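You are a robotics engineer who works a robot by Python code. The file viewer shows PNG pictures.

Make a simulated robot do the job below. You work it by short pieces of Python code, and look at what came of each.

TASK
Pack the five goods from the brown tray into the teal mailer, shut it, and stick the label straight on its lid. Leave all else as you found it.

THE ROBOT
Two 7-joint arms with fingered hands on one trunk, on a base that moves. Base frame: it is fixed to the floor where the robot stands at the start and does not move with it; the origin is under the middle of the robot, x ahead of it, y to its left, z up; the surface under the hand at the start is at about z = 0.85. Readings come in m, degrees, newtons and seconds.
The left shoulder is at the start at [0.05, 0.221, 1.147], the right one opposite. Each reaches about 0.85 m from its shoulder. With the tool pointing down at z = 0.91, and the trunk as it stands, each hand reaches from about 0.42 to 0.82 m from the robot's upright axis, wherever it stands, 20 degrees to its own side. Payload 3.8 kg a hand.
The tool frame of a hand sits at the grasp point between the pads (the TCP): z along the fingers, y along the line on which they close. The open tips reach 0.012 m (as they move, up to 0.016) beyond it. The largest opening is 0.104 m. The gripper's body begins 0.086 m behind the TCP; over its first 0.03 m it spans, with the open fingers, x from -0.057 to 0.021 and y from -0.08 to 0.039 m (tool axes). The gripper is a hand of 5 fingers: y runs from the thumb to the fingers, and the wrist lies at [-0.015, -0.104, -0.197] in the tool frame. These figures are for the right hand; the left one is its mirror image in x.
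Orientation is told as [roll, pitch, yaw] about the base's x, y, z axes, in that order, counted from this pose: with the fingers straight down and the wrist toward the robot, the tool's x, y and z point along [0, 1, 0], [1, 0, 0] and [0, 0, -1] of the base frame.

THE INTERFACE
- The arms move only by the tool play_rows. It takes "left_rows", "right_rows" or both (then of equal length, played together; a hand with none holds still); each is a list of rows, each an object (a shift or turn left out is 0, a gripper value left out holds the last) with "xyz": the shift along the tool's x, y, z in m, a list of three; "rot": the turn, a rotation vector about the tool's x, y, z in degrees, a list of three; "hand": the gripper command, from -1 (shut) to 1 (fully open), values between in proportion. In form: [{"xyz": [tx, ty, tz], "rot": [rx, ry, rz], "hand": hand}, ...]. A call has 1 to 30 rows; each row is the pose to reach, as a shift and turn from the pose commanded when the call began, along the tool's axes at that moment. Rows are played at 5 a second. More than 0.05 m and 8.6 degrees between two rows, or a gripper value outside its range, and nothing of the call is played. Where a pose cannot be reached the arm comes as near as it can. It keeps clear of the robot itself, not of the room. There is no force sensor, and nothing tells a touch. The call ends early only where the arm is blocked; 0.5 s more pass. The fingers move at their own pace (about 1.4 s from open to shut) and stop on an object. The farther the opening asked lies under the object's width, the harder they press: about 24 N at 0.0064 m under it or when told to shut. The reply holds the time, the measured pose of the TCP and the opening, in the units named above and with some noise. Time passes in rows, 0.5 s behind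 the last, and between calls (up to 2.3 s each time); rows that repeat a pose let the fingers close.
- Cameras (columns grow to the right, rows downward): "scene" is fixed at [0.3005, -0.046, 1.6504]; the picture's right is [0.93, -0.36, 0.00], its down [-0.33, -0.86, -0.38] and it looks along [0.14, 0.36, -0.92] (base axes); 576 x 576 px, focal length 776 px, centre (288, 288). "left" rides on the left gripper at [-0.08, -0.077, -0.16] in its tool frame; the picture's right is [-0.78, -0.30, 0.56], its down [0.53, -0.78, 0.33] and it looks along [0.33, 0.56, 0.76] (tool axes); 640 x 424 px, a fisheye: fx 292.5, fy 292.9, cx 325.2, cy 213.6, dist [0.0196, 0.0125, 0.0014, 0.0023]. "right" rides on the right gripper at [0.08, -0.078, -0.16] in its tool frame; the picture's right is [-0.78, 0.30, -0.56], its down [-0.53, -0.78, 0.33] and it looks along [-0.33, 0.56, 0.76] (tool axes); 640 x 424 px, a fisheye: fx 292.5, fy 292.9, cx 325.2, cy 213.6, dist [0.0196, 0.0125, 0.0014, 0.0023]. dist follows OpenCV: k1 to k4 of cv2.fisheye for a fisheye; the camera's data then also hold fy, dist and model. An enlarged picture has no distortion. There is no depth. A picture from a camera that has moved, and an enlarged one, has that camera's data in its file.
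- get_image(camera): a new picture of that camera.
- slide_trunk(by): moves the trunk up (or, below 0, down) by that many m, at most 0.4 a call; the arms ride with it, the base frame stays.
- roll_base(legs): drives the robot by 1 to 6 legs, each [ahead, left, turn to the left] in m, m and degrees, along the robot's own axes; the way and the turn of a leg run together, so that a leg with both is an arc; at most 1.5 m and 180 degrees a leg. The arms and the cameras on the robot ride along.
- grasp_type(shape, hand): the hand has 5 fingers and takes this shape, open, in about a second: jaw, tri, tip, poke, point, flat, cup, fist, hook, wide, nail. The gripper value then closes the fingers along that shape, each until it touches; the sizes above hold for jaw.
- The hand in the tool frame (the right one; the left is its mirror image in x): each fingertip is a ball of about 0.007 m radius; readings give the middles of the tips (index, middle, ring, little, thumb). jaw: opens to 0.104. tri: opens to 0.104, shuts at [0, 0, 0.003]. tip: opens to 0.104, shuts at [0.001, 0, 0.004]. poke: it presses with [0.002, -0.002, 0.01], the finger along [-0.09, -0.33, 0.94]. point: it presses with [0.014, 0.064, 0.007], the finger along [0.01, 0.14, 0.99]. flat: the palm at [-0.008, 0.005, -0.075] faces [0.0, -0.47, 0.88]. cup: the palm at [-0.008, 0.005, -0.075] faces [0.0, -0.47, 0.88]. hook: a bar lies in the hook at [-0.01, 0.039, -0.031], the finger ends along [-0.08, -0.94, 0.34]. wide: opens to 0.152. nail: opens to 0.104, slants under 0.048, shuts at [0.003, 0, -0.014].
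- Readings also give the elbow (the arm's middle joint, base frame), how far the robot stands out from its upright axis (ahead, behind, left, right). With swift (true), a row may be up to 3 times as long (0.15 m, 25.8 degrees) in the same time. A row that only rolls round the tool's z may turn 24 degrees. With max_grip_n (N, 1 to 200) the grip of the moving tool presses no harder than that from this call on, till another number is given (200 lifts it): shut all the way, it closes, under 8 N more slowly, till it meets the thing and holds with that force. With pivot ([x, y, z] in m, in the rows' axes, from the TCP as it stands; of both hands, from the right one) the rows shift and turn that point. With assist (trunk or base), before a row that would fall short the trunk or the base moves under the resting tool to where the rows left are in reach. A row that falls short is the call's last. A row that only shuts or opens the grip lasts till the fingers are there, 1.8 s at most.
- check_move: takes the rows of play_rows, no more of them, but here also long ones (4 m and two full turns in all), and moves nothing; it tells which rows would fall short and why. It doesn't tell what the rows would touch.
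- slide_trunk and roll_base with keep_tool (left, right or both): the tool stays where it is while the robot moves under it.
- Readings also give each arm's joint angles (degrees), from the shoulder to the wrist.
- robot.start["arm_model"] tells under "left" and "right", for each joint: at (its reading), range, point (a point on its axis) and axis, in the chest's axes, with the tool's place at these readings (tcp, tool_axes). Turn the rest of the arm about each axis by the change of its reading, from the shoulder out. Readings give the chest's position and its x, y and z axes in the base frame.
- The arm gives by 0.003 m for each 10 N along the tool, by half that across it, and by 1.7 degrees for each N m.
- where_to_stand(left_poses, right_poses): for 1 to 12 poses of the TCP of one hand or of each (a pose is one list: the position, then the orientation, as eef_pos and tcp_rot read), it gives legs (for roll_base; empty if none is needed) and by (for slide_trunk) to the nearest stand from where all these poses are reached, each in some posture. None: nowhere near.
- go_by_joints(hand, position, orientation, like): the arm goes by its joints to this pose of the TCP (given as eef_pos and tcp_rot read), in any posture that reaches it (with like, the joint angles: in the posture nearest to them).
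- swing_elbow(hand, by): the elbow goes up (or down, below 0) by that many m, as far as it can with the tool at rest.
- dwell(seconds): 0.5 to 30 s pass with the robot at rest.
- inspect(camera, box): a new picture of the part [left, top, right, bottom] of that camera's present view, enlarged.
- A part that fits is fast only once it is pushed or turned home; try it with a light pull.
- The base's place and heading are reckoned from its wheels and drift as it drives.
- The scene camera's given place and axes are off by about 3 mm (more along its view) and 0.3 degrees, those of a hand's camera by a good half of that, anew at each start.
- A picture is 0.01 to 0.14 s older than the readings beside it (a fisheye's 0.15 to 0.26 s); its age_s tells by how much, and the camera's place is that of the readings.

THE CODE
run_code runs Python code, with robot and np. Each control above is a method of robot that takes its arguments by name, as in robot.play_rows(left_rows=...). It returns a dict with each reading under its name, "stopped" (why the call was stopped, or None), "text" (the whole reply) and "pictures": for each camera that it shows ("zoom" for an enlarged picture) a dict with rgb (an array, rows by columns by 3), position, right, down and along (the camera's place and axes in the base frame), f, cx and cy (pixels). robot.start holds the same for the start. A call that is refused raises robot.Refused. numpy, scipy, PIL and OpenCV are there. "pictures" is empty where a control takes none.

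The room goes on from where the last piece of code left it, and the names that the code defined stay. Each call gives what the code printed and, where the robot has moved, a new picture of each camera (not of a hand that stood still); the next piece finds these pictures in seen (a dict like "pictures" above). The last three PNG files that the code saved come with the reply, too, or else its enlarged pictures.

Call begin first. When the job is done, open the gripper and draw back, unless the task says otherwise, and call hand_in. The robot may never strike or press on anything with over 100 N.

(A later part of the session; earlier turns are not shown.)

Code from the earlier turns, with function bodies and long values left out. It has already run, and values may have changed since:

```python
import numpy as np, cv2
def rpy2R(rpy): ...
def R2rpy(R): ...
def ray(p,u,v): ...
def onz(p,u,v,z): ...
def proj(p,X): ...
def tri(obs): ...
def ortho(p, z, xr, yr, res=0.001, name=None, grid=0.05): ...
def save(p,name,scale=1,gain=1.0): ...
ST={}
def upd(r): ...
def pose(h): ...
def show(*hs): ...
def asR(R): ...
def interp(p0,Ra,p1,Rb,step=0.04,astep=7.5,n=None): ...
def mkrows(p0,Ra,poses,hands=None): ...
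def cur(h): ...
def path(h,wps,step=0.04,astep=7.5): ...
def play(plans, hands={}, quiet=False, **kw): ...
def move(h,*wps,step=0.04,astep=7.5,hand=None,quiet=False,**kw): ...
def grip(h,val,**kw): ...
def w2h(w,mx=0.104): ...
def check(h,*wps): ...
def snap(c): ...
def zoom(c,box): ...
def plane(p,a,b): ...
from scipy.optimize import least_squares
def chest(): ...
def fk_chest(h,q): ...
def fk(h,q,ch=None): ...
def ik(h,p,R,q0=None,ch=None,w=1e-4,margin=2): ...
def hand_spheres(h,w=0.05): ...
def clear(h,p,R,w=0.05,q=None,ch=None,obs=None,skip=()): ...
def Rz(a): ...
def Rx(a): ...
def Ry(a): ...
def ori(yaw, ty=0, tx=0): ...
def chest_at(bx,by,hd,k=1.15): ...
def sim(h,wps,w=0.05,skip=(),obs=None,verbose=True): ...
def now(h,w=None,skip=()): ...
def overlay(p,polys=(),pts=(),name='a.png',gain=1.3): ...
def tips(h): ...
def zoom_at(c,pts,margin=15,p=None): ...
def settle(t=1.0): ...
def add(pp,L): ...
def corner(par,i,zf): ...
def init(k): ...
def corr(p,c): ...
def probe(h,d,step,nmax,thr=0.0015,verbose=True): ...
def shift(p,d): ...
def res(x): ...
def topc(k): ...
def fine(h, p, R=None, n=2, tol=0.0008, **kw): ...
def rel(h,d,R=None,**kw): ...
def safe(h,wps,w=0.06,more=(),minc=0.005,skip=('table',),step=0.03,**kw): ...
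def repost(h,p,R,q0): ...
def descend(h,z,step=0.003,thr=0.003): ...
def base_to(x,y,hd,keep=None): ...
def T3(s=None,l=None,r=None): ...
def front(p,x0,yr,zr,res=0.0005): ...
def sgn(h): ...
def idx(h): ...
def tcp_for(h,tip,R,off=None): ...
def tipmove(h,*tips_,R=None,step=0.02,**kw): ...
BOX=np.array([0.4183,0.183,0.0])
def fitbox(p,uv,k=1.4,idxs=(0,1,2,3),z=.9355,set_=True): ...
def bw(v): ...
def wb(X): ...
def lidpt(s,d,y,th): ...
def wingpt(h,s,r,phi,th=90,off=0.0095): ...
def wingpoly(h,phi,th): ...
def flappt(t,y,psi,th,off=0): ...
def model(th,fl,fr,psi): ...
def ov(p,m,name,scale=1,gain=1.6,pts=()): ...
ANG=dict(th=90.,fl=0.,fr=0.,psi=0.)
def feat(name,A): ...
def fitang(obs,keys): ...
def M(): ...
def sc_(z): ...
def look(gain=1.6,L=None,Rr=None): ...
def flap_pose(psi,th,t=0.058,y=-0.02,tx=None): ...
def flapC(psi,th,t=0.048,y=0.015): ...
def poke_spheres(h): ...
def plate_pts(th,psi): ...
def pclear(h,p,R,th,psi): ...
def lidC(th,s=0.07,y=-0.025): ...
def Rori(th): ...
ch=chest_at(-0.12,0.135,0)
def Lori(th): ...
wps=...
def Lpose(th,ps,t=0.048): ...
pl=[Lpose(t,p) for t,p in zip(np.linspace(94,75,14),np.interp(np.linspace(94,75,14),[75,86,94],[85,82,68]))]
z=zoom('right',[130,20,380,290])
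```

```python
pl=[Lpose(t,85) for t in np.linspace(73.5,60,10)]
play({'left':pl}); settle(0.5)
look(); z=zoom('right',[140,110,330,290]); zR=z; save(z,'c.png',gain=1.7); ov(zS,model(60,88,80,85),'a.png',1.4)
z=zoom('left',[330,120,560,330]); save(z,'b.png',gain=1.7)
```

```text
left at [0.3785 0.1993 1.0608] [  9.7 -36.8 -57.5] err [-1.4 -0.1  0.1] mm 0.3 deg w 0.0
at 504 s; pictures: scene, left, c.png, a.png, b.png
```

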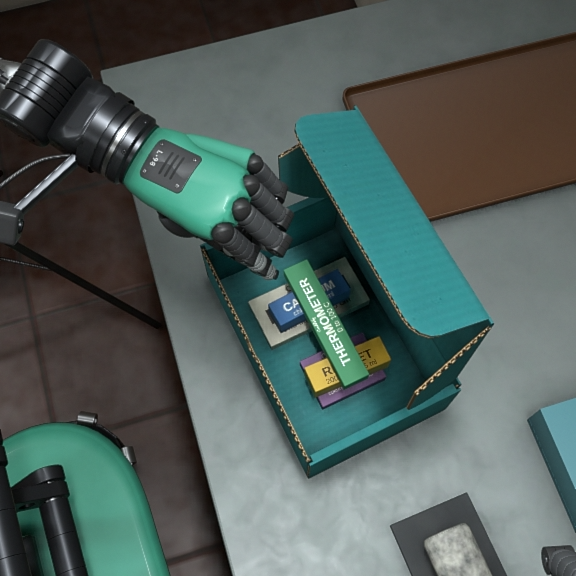

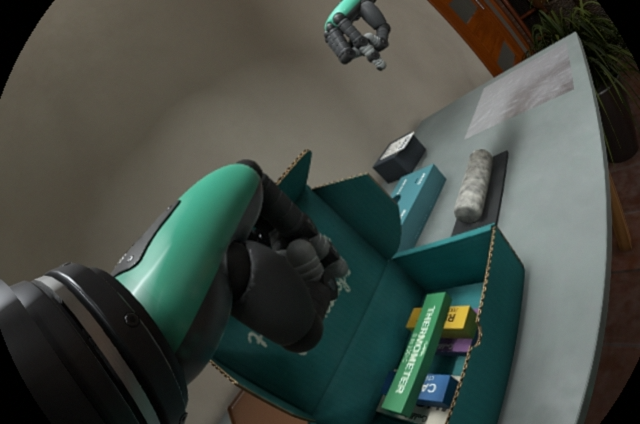

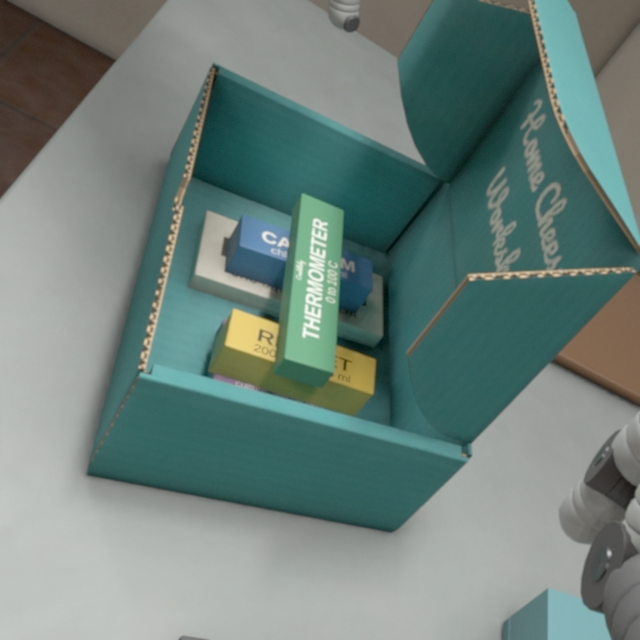

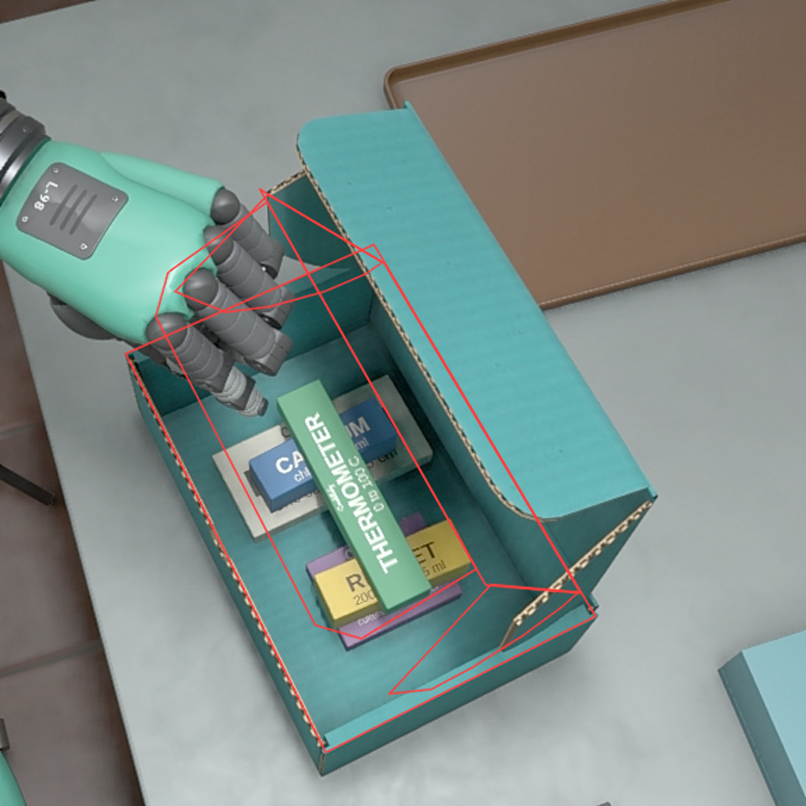

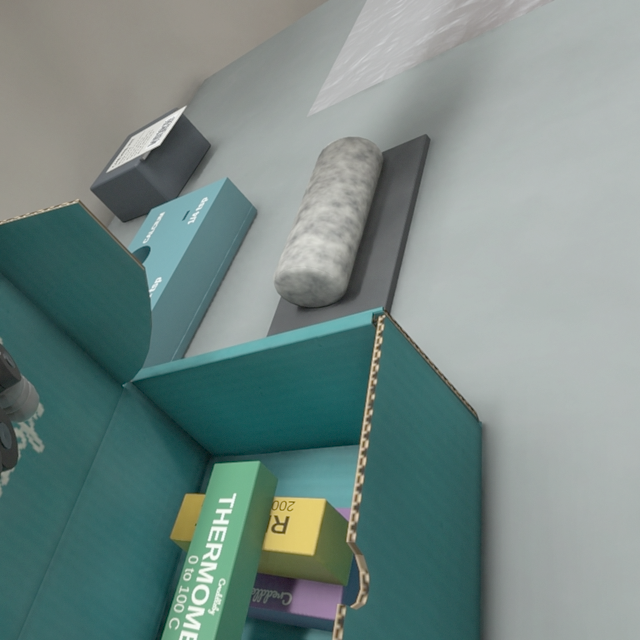

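```python
ANG.update(th=91,psi=66)
fitang([(zS,1.4,'TR',655,496),(zS,1.4,'TL',407,103),(zS,1.4,'wL',268,191),(zS,1.4,'wR',517,620),(zR,1,'TR',638,262),(zR,1,'wR',468,276)],['th','fl','fr'])
th0=ANG['th']
move('left',([0.365,0.20,1.09],Lori(70)),([0.37,0.20,1.16],Lori(91)),(Lpose(th0,66)[0]+[0.003,0,0.025],Lori(91)),step=0.025)
def Rori(th): return ori(BOX[2]+np.interp(th,[35,60],[88,88]),np.interp(th,[30,60],[5,0]),np.interp(th,[35,60,90],[-20,-40,-45]))
def Rpose(th,s,y,off=0.0085): R=Rori(th); return tcp_for('right',lidpt(s,-off,y,th),R),R
pr=Rpose(th0,0.128,-0.085,0.03)
check('right',(pr[0]+[0,-0.08,0.01],pr[1]),pr,Rpose(th0,0.128,-0.085),Rpose(55,0.128,-0.085),Rpose(40,0.07,-0.025),Rpose(20,0.07,-0.025))
print([pclear('right',*Rpose(t,0.128,-0.085),t,80) for t in (90,70,55)])
```

```text
{'th': 90.7, 'fl': 87.2, 'fr': 74.4, 'psi': 66} [ -1.  -7.   1.  -2.  -7.   3.  -2.   7.  10. -13.   5.  -6.]
  left at [0.4711 0.2052 1.1468] [  0.5 -13.7 -63.9] err [-0.1 -1.4  0.6] mm 0.2 deg w 0.0
right hand would fall short: row 1, 2 (row 1: the arm is stretched; short by 0.019 m and 3.0 degrees; another posture of the arm reaches the last pose; with assist the robot looks for a place from which the rows are in reach)
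right fingertips at the last pose, as now bent (base frame): [[0.442, 0.161, 0.97], [0.458, 0.141, 1.015], [0.475, 0.137, 1.02], [0.488, 0.133, 1.024], [0.443, 0.144, 1.011]]
[(-0.002, 0), (0.004, 0), (0.008, 0)]
at 506 s; pictures: scene, left
```

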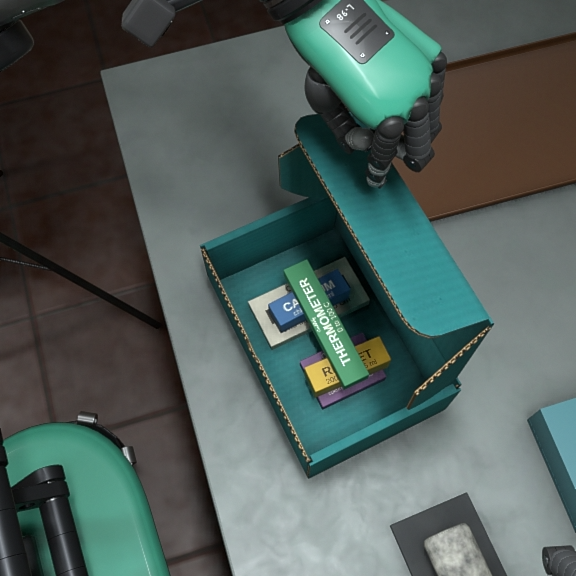

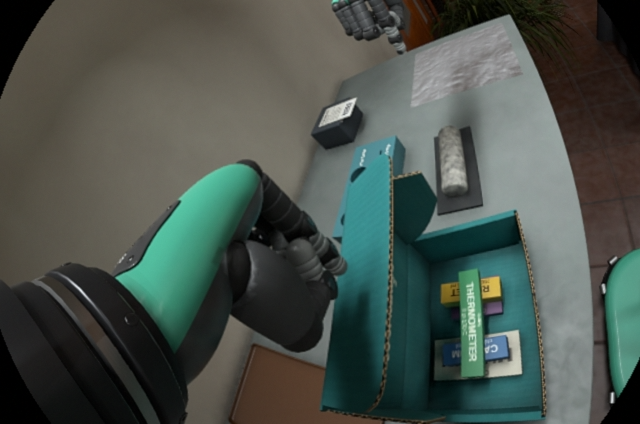

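```python
pr=Rpose(79,0.128,-0.085,0.018)
safe('right',[(pr[0]+[-0.01,-0.10,0.02],pr[1])],w=0,skip=('table','lid','wingL','wingR'),more=[pr])
move('left',Lpose(th0,64,0.042),step=0.006)
ths=np.linspace(90,79,9)
play({'left':[Lpose(t,p,0.042) for t,p in zip(ths,np.interp(ths,[79,85,90],[86,82,69]))]})
z=zoom('scene',[190,50,530,495]); ov(sc_(z),model(79,87,75,84),'b.png',1.4)
move('right',(pr[0]+[0,-0.05,0],pr[1]),step=0.02); settle(0.5)
z=zoom('right',[130,60,420,330]); zR=z; ov(z,model(79,87,75,84),'c.png',pts=[tips('right')[0]])
```

```text
sim right min (0.122, 'wR', 33, array([0.506, 0.081, 1.074]), np.float64(0.0)) maxerr 0.0 qend [ 92.  24. -79.  45. 159. -75. -85.] elb [ 0.217 -0.184  1.133]
  right at [0.4956 0.005  1.0899] [ -0.1 -43.1  93.3] err [-2.9 -0.5  1.1] mm 0.3 deg w 0.0001
clear right [('wR', (0.149, 33)), ('wF', (0.209, 21)), ('wL', (0.317, 27))] q [84.5, 32.0, -56.7, 45.7, 142.9, -87.7, -79.0] elb [0.197, -0.2221, 1.1143]
  left at [0.473  0.2074 1.1205] [  0.6 -13.8 -63.9] err [-1.6  0.2  0.7] mm 0.2 deg w 0.0
  left at [0.432  0.2045 1.0966] [  3.6 -22.4 -60.3] err [-2.2  0.7  2.6] mm 0.2 deg w 0.0
  right at [0.5051 0.0556 1.0691] [  0.  -43.2  93.3] err [-3.4  0.1  0.3] mm 0.2 deg w 0.0001
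at 514 s; pictures: scene, right, left, b.png, c.png
```

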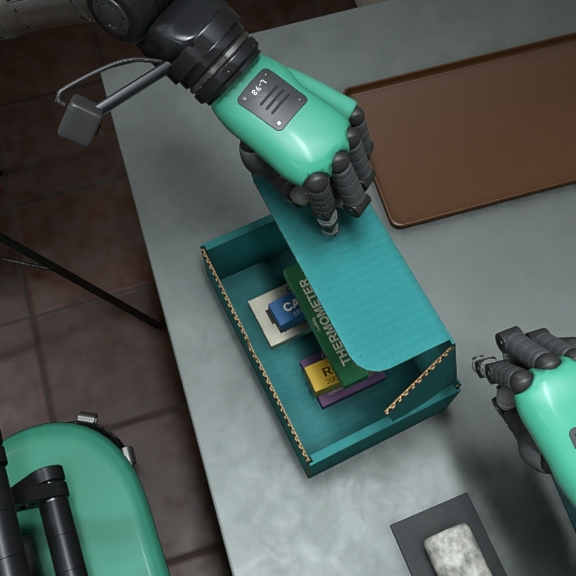

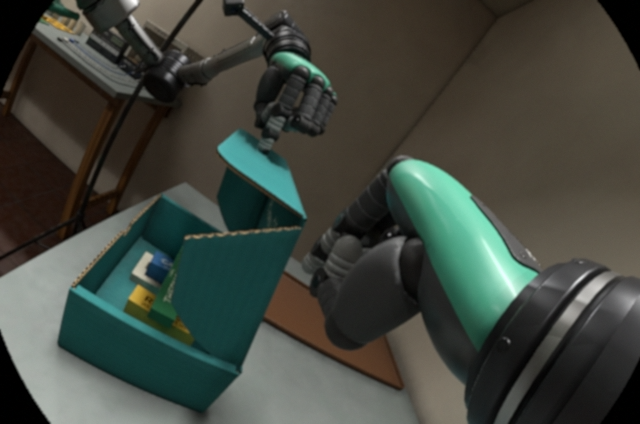

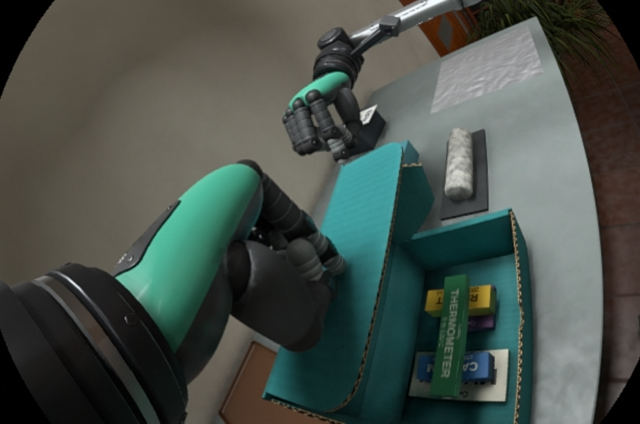

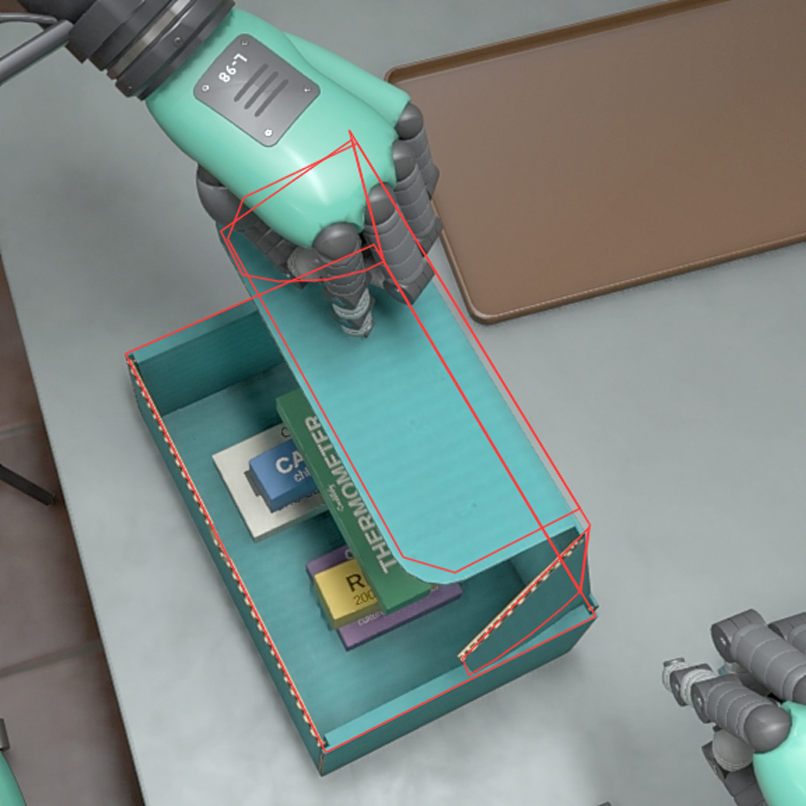

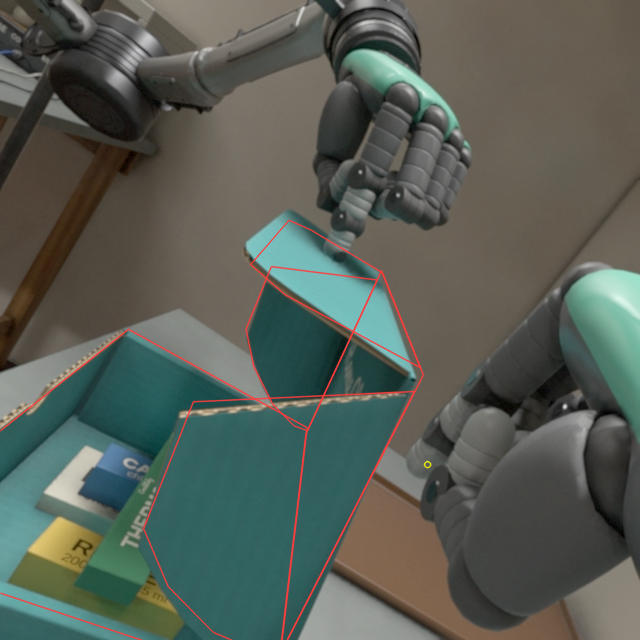

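```python
move('right',pr,Rpose(78,0.128,-0.085,0.0095),step=0.012)
ths=np.linspace(77,66,9)
play({'left':[Lpose(t,84,0.042) for t in ths],'right':[Rpose(t,0.128,-0.085) for t in ths]}); settle(0.5)
look(); ov(zS,model(66,87,80,82),'a.png',1.4)
z=zoom('right',[90,200,310,420]); zR=z; save(z,'c.png',gain=1.8)
z=zoom('left',[330,140,540,330]); save(z,'b.png',gain=1.7)
```

```text
right at [0.4957 0.1036 1.0677] [  0.  -43.1  93.4] err [-2.2 -0.9  0.8] mm 0.2 deg w 0.0001
  left at [0.3972 0.2009 1.0789] [  7.9 -32.2 -58. ] err [-2.5 -0.6  3.3] mm 0.3 deg w 0.0
  right at [0.4689 0.1024 1.059 ] [ -0.3 -41.3  93.9] err [-3.  -0.6  0.6] mm 0.4 deg w 0.0001
at 518 s; pictures: scene, right, left, a.png, c.png, b.png
```

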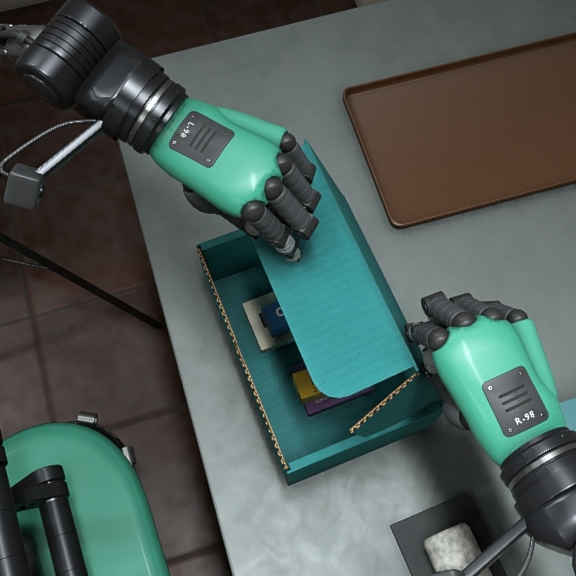

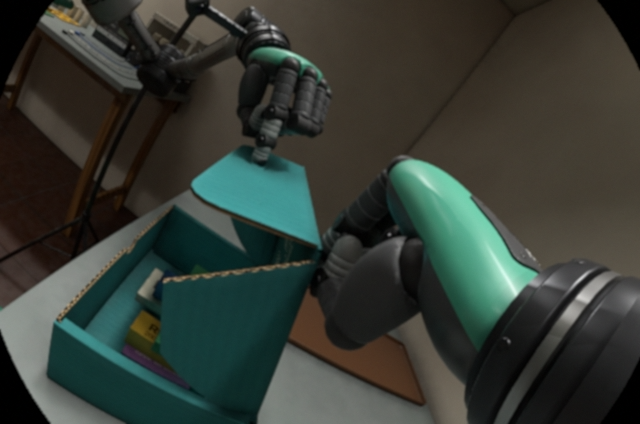

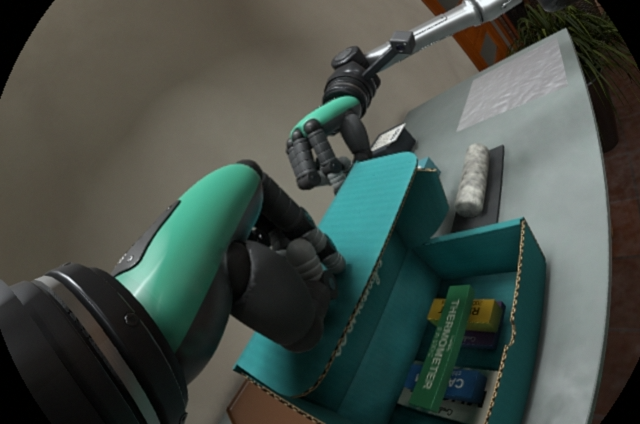

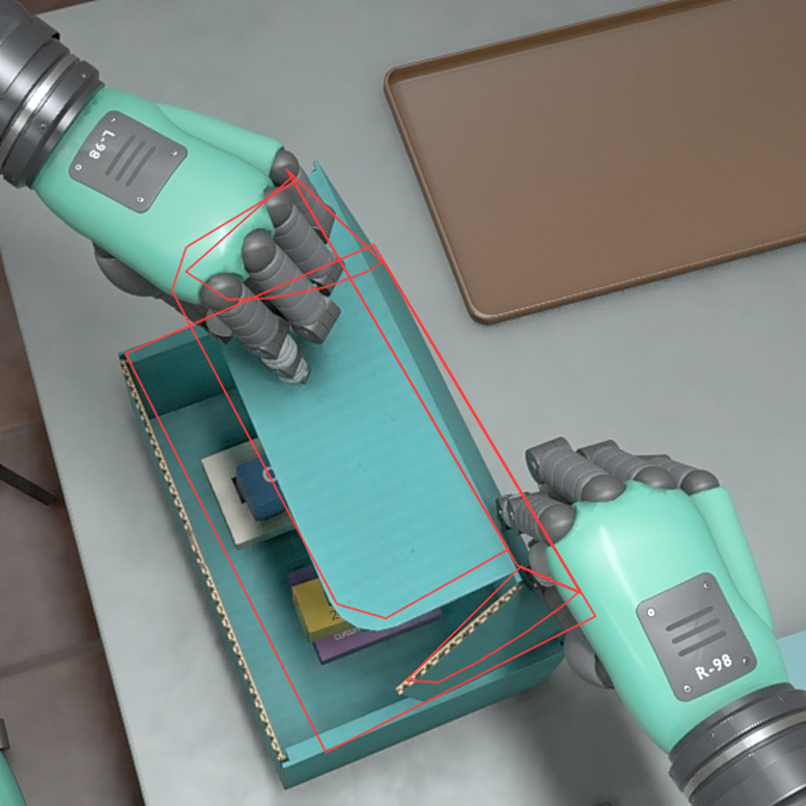

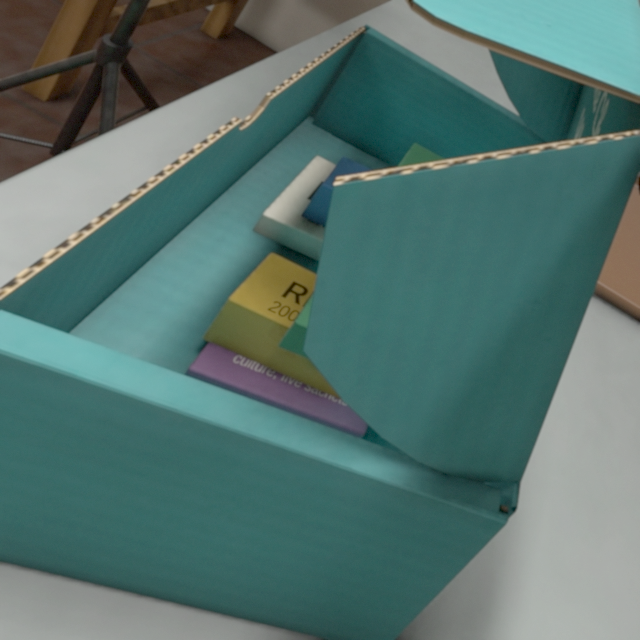

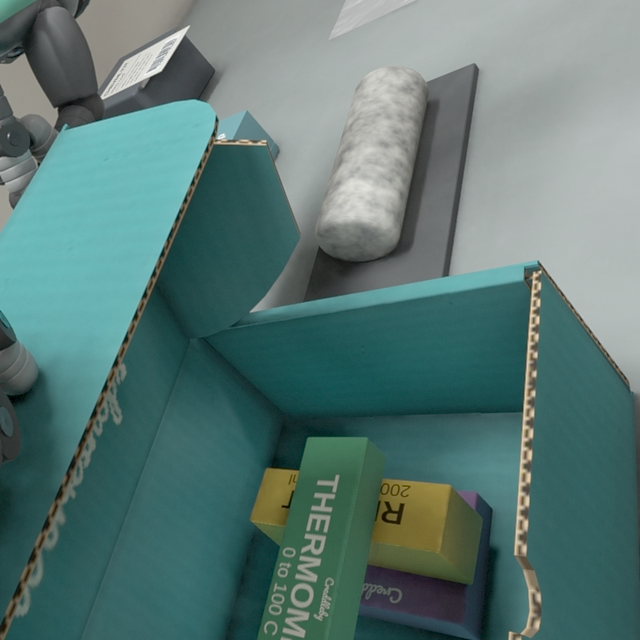

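```python
fitbox(zS,[(119,354),(283,768)],idxs=(0,1),set_=False)
ths=np.linspace(68,80,6)
play({'left':[Lpose(t,84,0.042) for t in ths],'right':[Rpose(t+2,0.128,-0.085,0.0085+0.002*i) for i,t in enumerate(ths)]})
rel('right',[0,-0.07,0],step=0.02); settle(0.5)
look(); z=zoom('right',[40,110,400,420]); zR=z; save(z,'c.png',gain=1.8)
```

```text
box [0.415  0.1804 1.0694] res mm [-0.   0.3  0.  -0.3]
  left at [0.4334 0.206  1.0991] [  3.3 -21.7 -60.4] err [-1.9 -0.5  2.1] mm 0.2 deg w 0.0
  right at [0.5141 0.1075 1.0676] [  0.2 -43.6  93.6] err [-2.5  0.5  0. ] mm 0.3 deg w 0.0001
  right at [0.5137 0.0355 1.068 ] [  0.1 -43.6  93.6] err [-2.9 -1.5  0.4] mm 0.2 deg w 0.0001
at 522 s; pictures: scene, right, left, a.png, c.png
```

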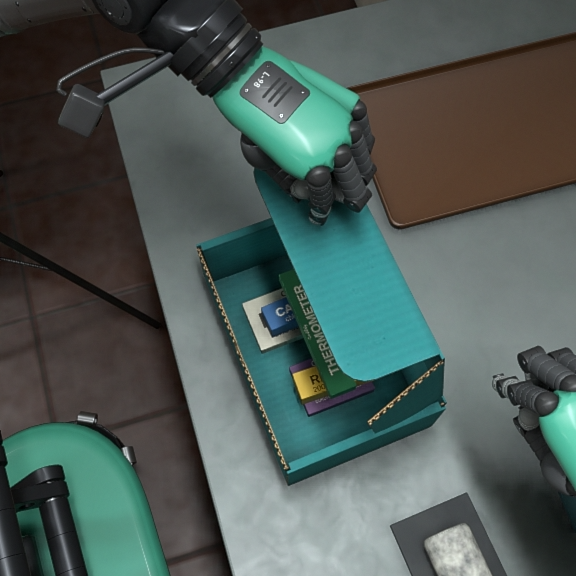

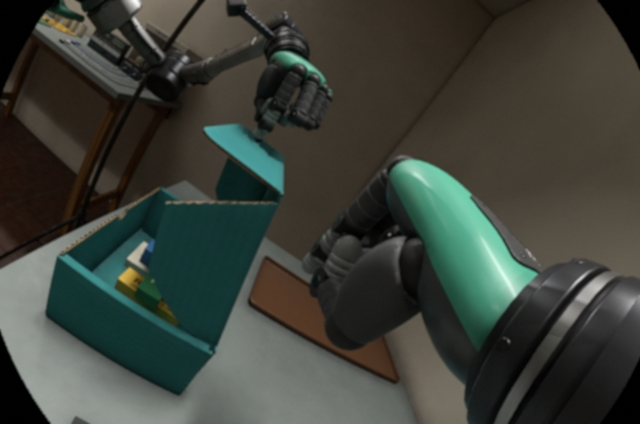

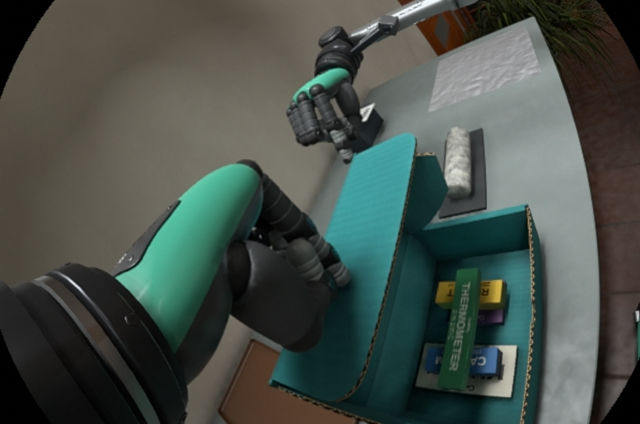

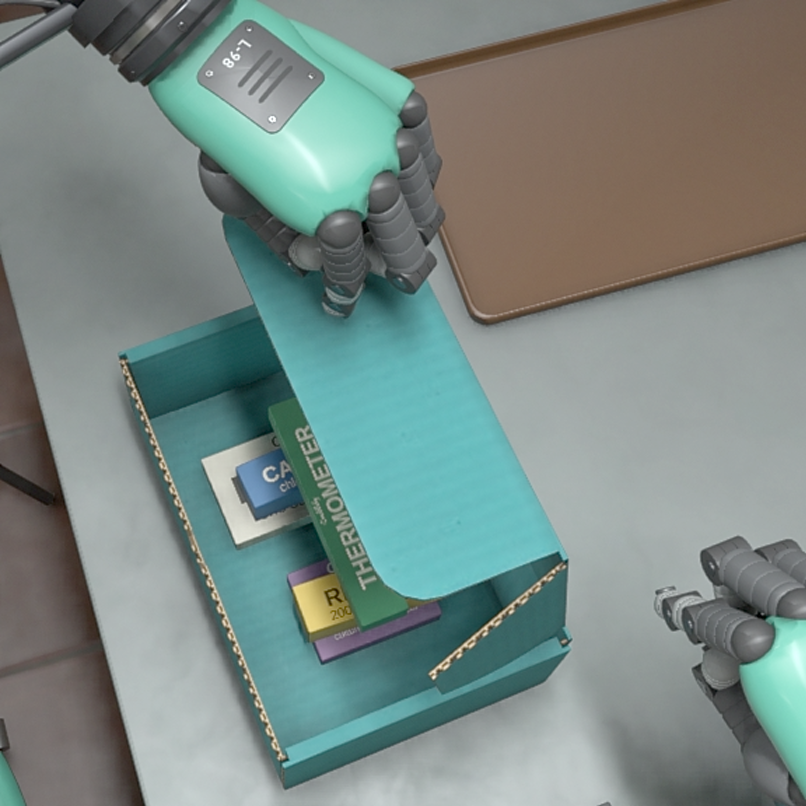

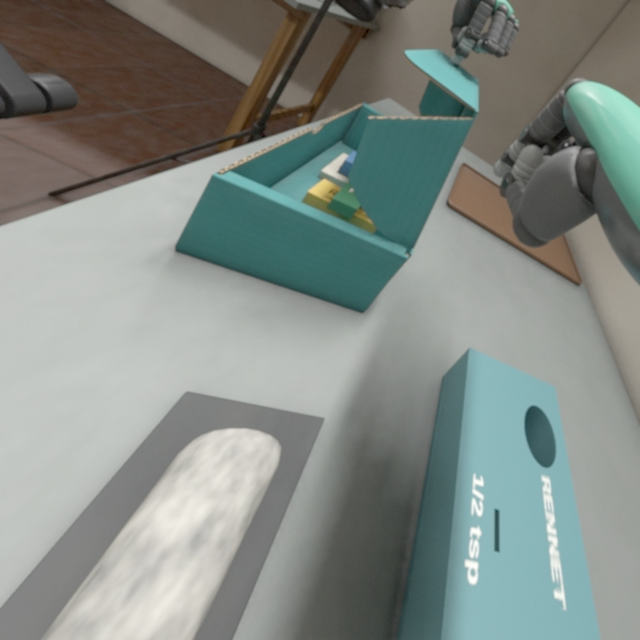

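```python
fitbox(zS,[(119,354),(283,768),(571,649)],idxs=(0,1,2))
ANG.update(th=79,psi=80)
fitang([(zS,1.4,'TR',566,560),(zS,1.4,'wR',431,675),(zR,1,'TR',478,113),(zR,1,'wR',368,118),(zR,1,'fR',404,51)],['th','fr','psi'])
print(ST['left_fingertips'][0], wb(tips('left')[0]), wb(flapC(ANG['psi'],ANG['th'],0.042)))
RWp=ori(85,0,-55)
def Wpose(th,phi,s=0.088,r=0.055): return tcp_for('right',wingpt('right',s,r,phi,th,0.0085),RWp),RWp
th=ANG['th']; p0=Wpose(th,74)[0]
check('right',(p0+[0.02,-0.05,0.02],RWp),(p0+[0,-0.02,0],RWp),Wpose(th,97),Wpose(55,97))
move('right',(p0+[0.02,-0.05,0.02],RWp),(p0+[0,-0.012,0],RWp),step=0.02)
play({'right':[Wpose(th,f) for f in np.linspace(72,98,9)]}); settle(0.5)
look(); ov(zS,model(th,87,95,ANG['psi']),'a.png',1.4)
z=zoom('left',[330,140,540,330]); save(z,'b.png',gain=1.7)
```

```text
box [0.4157 0.1808 1.3789] res mm [ 0.   0.2  1.4 -0.3 -1.4  0. ]
{'th': 80.5, 'fl': 87.2, 'fr': 75.6, 'psi': 80.2} [-1. -6. -4.  5.  1. -4.  3. -6.  4.  3.]
[-0.0042, -0.0084, -0.0007] [0.0118 0.0301 1.0961] [0.0107 0.015  1.0976]
every row is in reach
right fingertips at the last pose, as now bent (base frame): [[0.398, 0.069, 0.977], [0.405, 0.024, 1.002], [0.42, 0.015, 1.004], [0.432, 0.007, 1.006], [0.391, 0.031, 0.999]]
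  right at [0.4307 0.0345 1.0162] [ -0.1 -55.1  85.1] err [-4.1  0.9 -0.1] mm 0.1 deg w 0.0001
  right at [0.427  0.0673 1.0154] [  0.  -55.1  85.2] err [-2.2 -0.8 -0. ] mm 0.2 deg w 0.0001
at 527 s; pictures: scene, right, a.png, b.png
```

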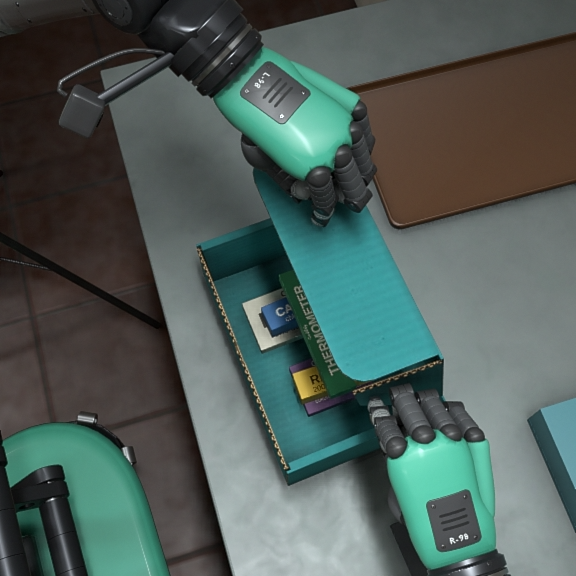

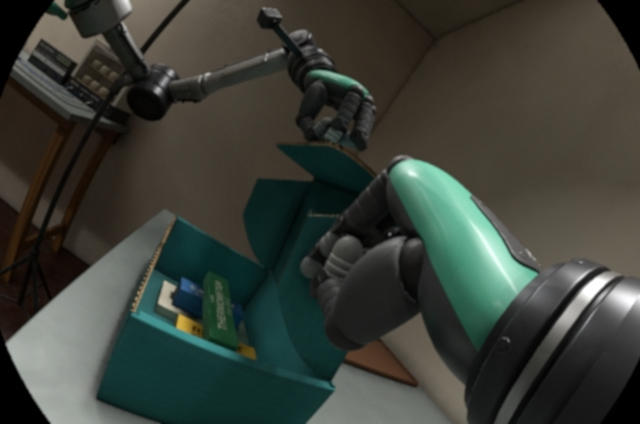

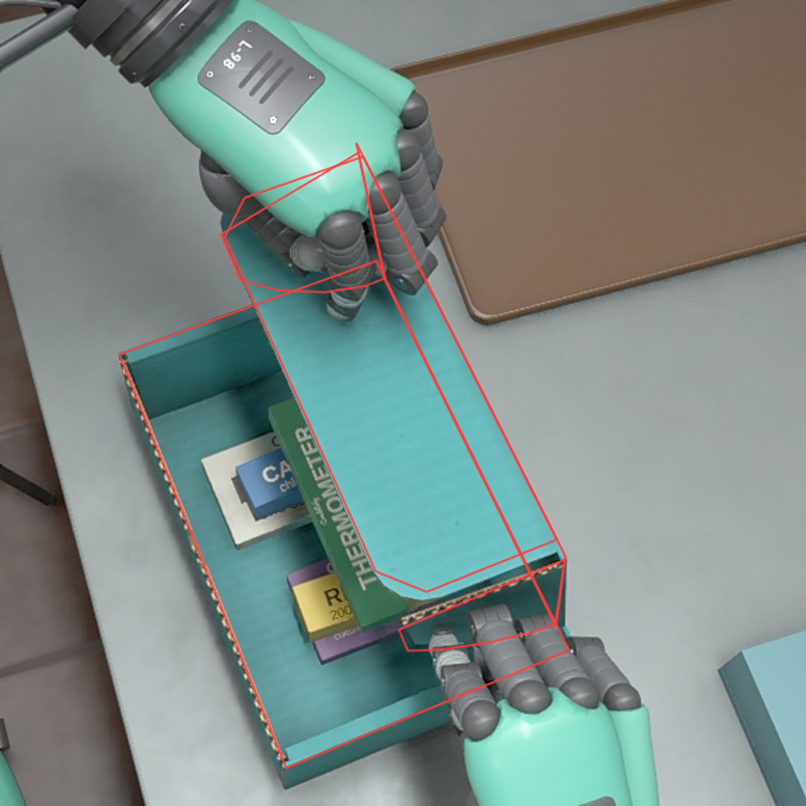

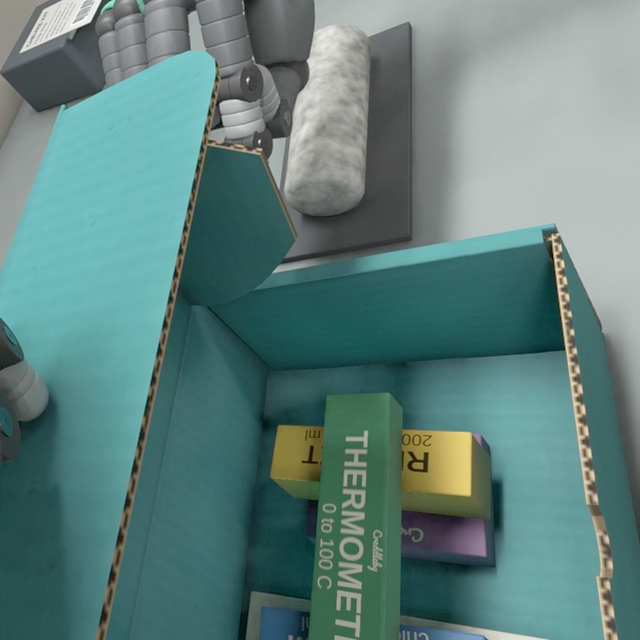

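```python
OFFL=np.array([-0.0018,0.0003,0.0036]); OFFR=np.array([0.0015,0.0003,0.004])
pc_,Rc2=cur('left'); tipc=wb(pc_+Rc2@OFFL); print(tipc)
s=least_squares(lambda x:(wb(flappt(x[1],0,x[0],80.5,0.0085))-tipc)[[0,2]],[84,0.042],x_scale=[10,.01]); print(s.x)
PS0,T0=s.x; Y0=tipc[1]
def Lpose(th,ps,t=T0,y=None): R=Lori(th); return flappt(t,Y0 if y is None else y,ps,th,0.0085)-R@OFFL,R
def Wpose(th,phi,s=0.088,r=0.055): return wingpt('right',s,r,phi,th,0.0085)-RWp@OFFR,RWp
ths=np.linspace(79,62,12)
play({'left':[Lpose(t,PS0+1) for t in ths],'right':[Wpose(t,f) for t,f in zip(ths,np.linspace(97,93,12))]}); settle(0.5)
print(ST['left_fingertips'][0])
look(); ov(zS,model(62,87,94,80),'a.png',1.4)
z=zoom('left',[330,140,540,330]); save(z,'b.png',gain=1.7)
z=zoom('right',[100,100,380,400]); save(z,'c.png',gain=1.7)
```

```text
[0.0197 0.023  1.0936]
[87.11    0.0322]
  left at [0.3856 0.2058 1.0721] [  9.  -35.3 -61.7] err [-2.5 -0.1  2.7] mm 0.2 deg w 0.0
  right at [0.405  0.0609 0.9912] [  0.  -55.2  85.1] err [-2.4 -1.   0.4] mm 0.2 deg w 0.0001
[-0.0035, -0.0066, -0.0001]
at 530 s; pictures: scene, right, left, a.png, b.png, c.png
```

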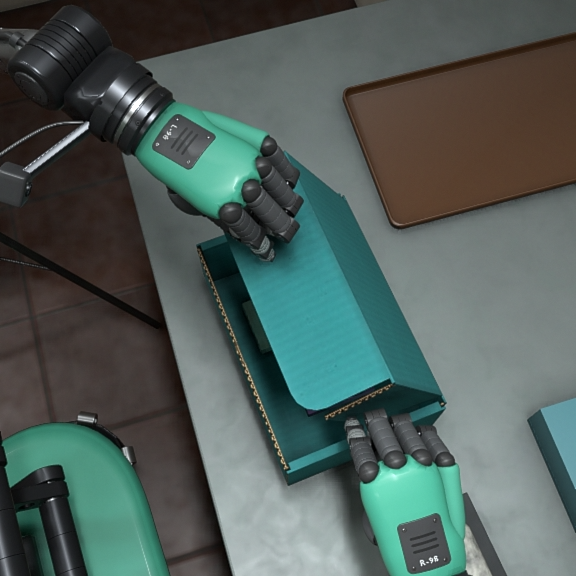

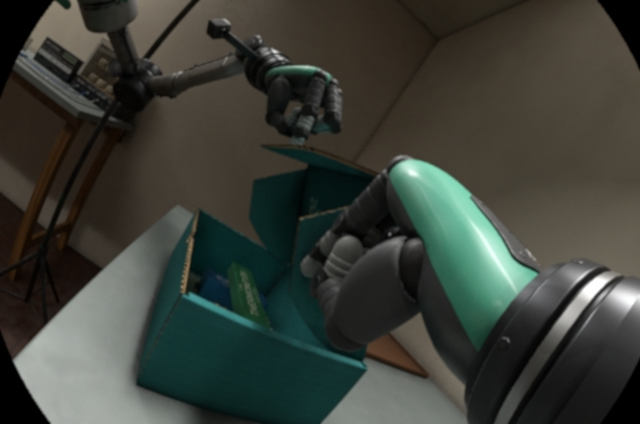

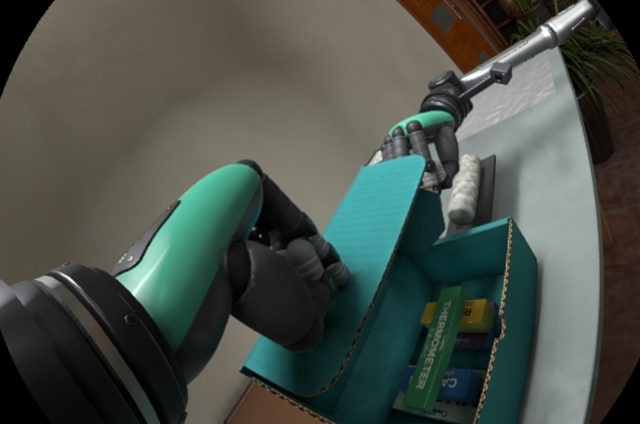

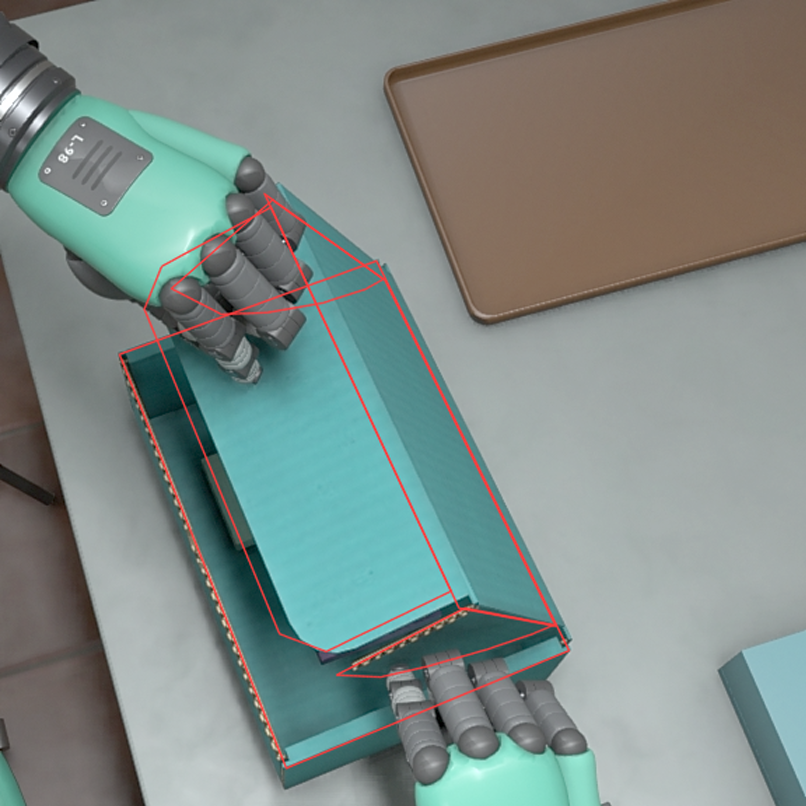

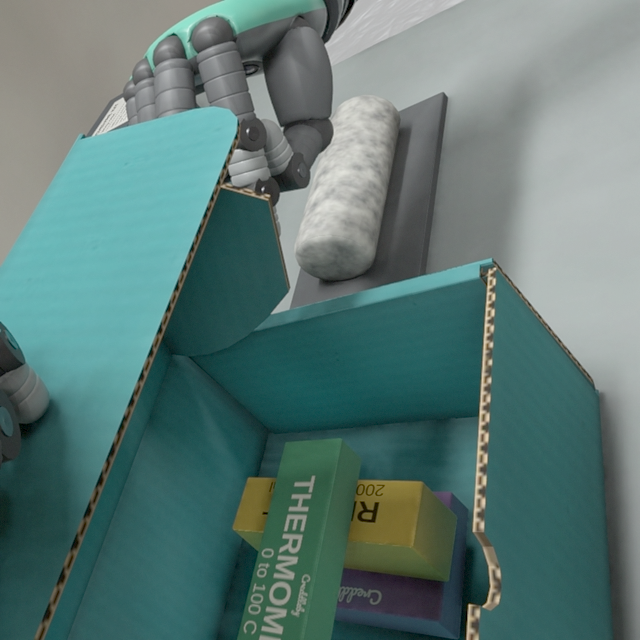

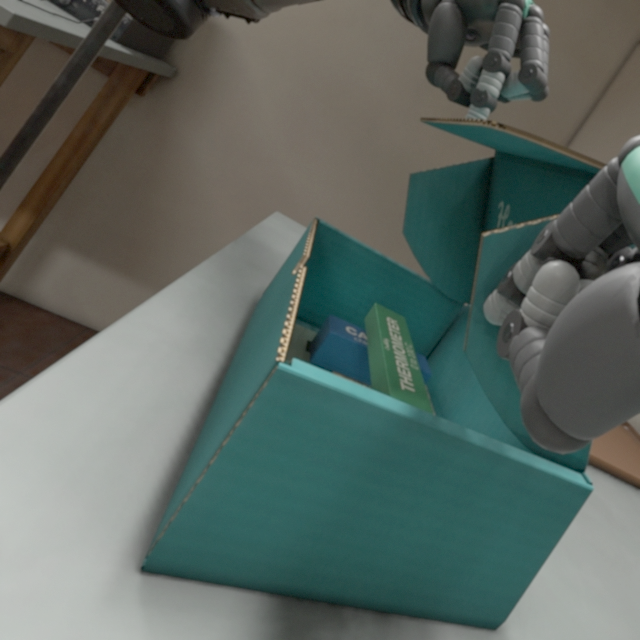

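```python
ths=np.linspace(61,49,10)
play({'left':[Lpose(t,p) for t,p in zip(ths,np.linspace(PS0+2,PS0+6,10))],'right':[Wpose(t,91) for t in ths]}); settle(0.5)
print(ST['left_fingertips'][0])
look(); ov(zS,model(51,87,91,84),'a.png',1.4)
z=zoom('left',[300,100,560,380]); zL=z; save(z,'b.png',gain=1.7)
z=zoom('right',[100,100,380,400]); zR=z; save(z,'c.png',gain=1.7)
```

```text
left at [0.3608 0.2065 1.04  ] [ 15.1 -44.7 -62. ] err [-1.6  1.   0.5] mm 0.3 deg w 0.0
  right at [0.3951 0.058  0.9714] [ -0.1 -55.1  85.2] err [-3.2 -1.7  2.1] mm 0.2 deg w 0.0001
[-0.0035, -0.0066, -0.0001]
at 533 s; pictures: scene, right, left, a.png, b.png, c.png
```

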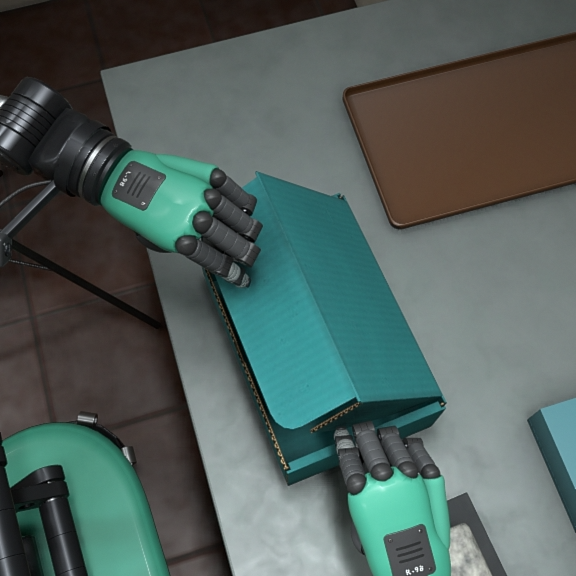

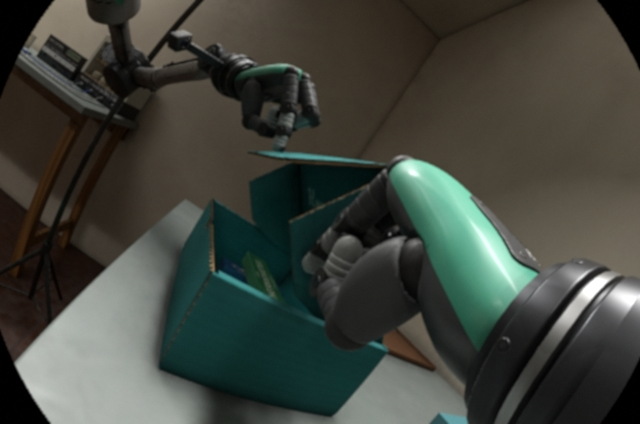

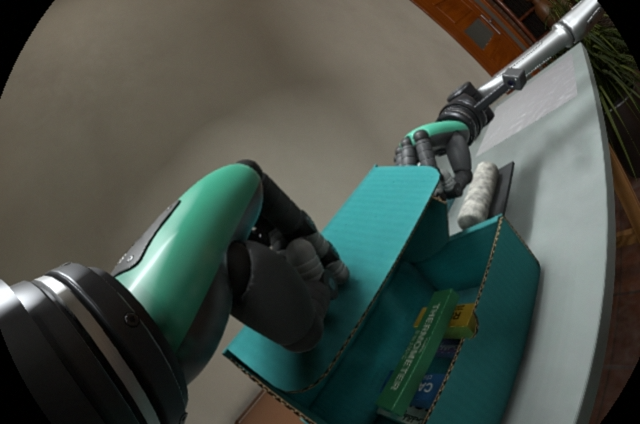

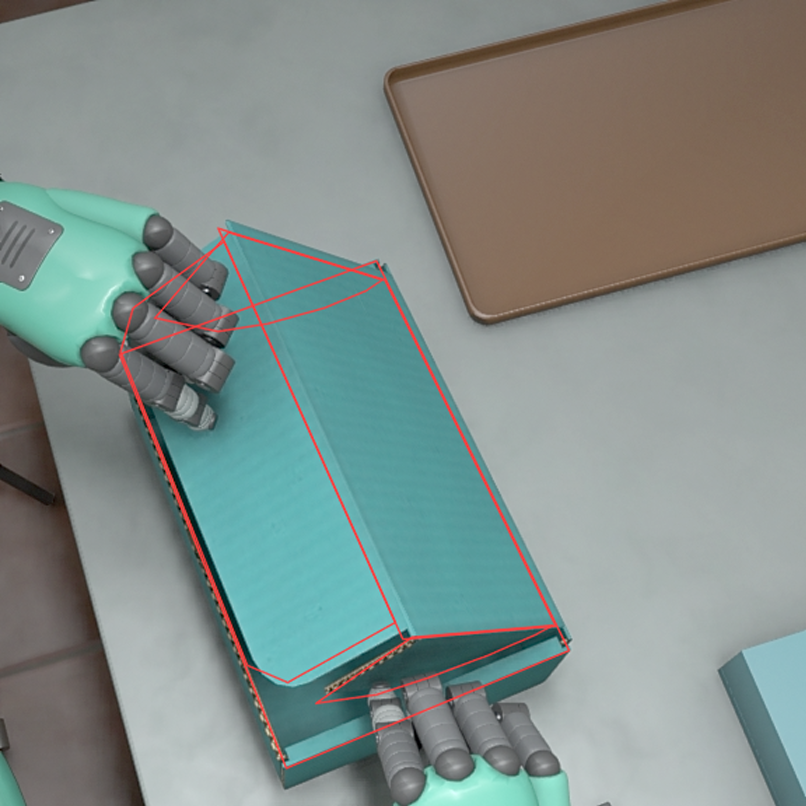

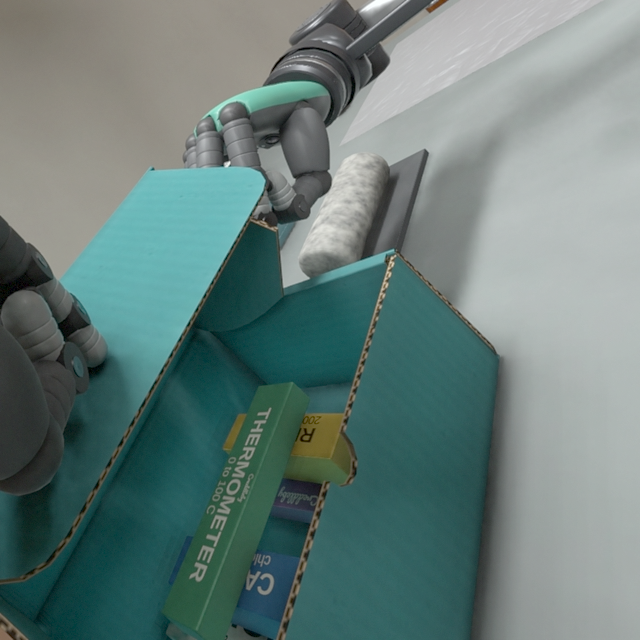

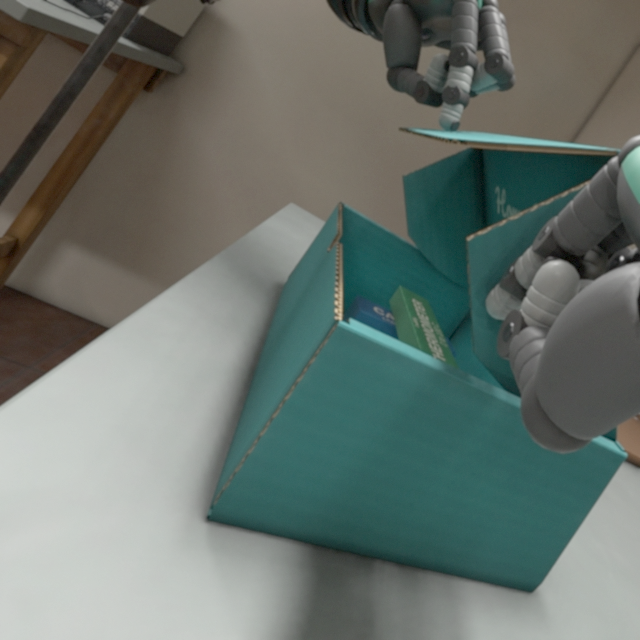

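```python
ths=np.linspace(48,44,4)
play({'left':[Lpose(t,p) for t,p in zip(ths,np.linspace(PS0+6.5,PS0+8,4))],'right':[Wpose(t,90,s=0.088+0.002*i) for i,t in enumerate(ths)]})
rel('right',[0,-0.03,0.003],step=0.008)
def Rori(th): return ori(BOX[2]+88,np.interp(th,[20,50],[5,8]),-15)
def Rpose(th,s=0.068,y=-0.02,off=0.0085): R=Rori(th); return lidpt(s,-off,y,th)-R@OFFR,R
pr=Rpose(47,off=0.03)
safe('right',[([0.42,0.02,1.07],ori(88,4,-35)),(pr[0]+[0,-0.06,0.06],pr[1]),pr],w=0,skip=('table','lid','wingL','wingR','wR'),more=[Rpose(47),Rpose(0)],step=0.025); settle(0.5)
look(); z=zoom('right',[100,80,420,400]); zR=z; ov(z,model(47,87,88,87),'c.png',pts=[tips('right')[0]]); ov(zS,model(47,87,88,87),'a.png',1.4)
z=zoom('left',[300,100,560,380]); zL=z; ov(z,model(47,87,88,87),'b.png')
```

```text
left at [0.3528 0.2052 1.0276] [ 18.1 -48.1 -63. ] err [-1.8 -0.2  0.9] mm 0.4 deg w 0.0
  right at [0.3884 0.0592 0.9633] [ -0.2 -55.   85.1] err [-3.5  0.6 -1.5] mm 0.1 deg w 0.0001
  right at [0.389  0.0285 0.9684] [ -0.2 -55.   85.1] err [-2.9 -0.1  0.6] mm 0.1 deg w 0.0001
sim right min (0.069, 'wF', 21, array([0.428, 0.16 , 0.949]), np.float64(0.0)) maxerr 0.0 qend [ 75.  26. -63.  76. 108. -67. -49.] elb [ 0.198 -0.192  1.066]
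  right at [0.4691 0.1597 1.0112] [  7.9 -14.7  87.3] err [-2.6 -1.   0.5] mm 0.2 deg w 0.0001
clear right [('wF', (0.131, 21)), ('wL', (0.142, 27)), ('wall', (0.383, 7))] q [84.9, 17.4, -61.8, 58.1, 111.6, -76.7, -51.2] elb [0.2203, -0.1504, 1.1071]
at 539 s; pictures: scene, right, left, c.png, a.png, b.png
```

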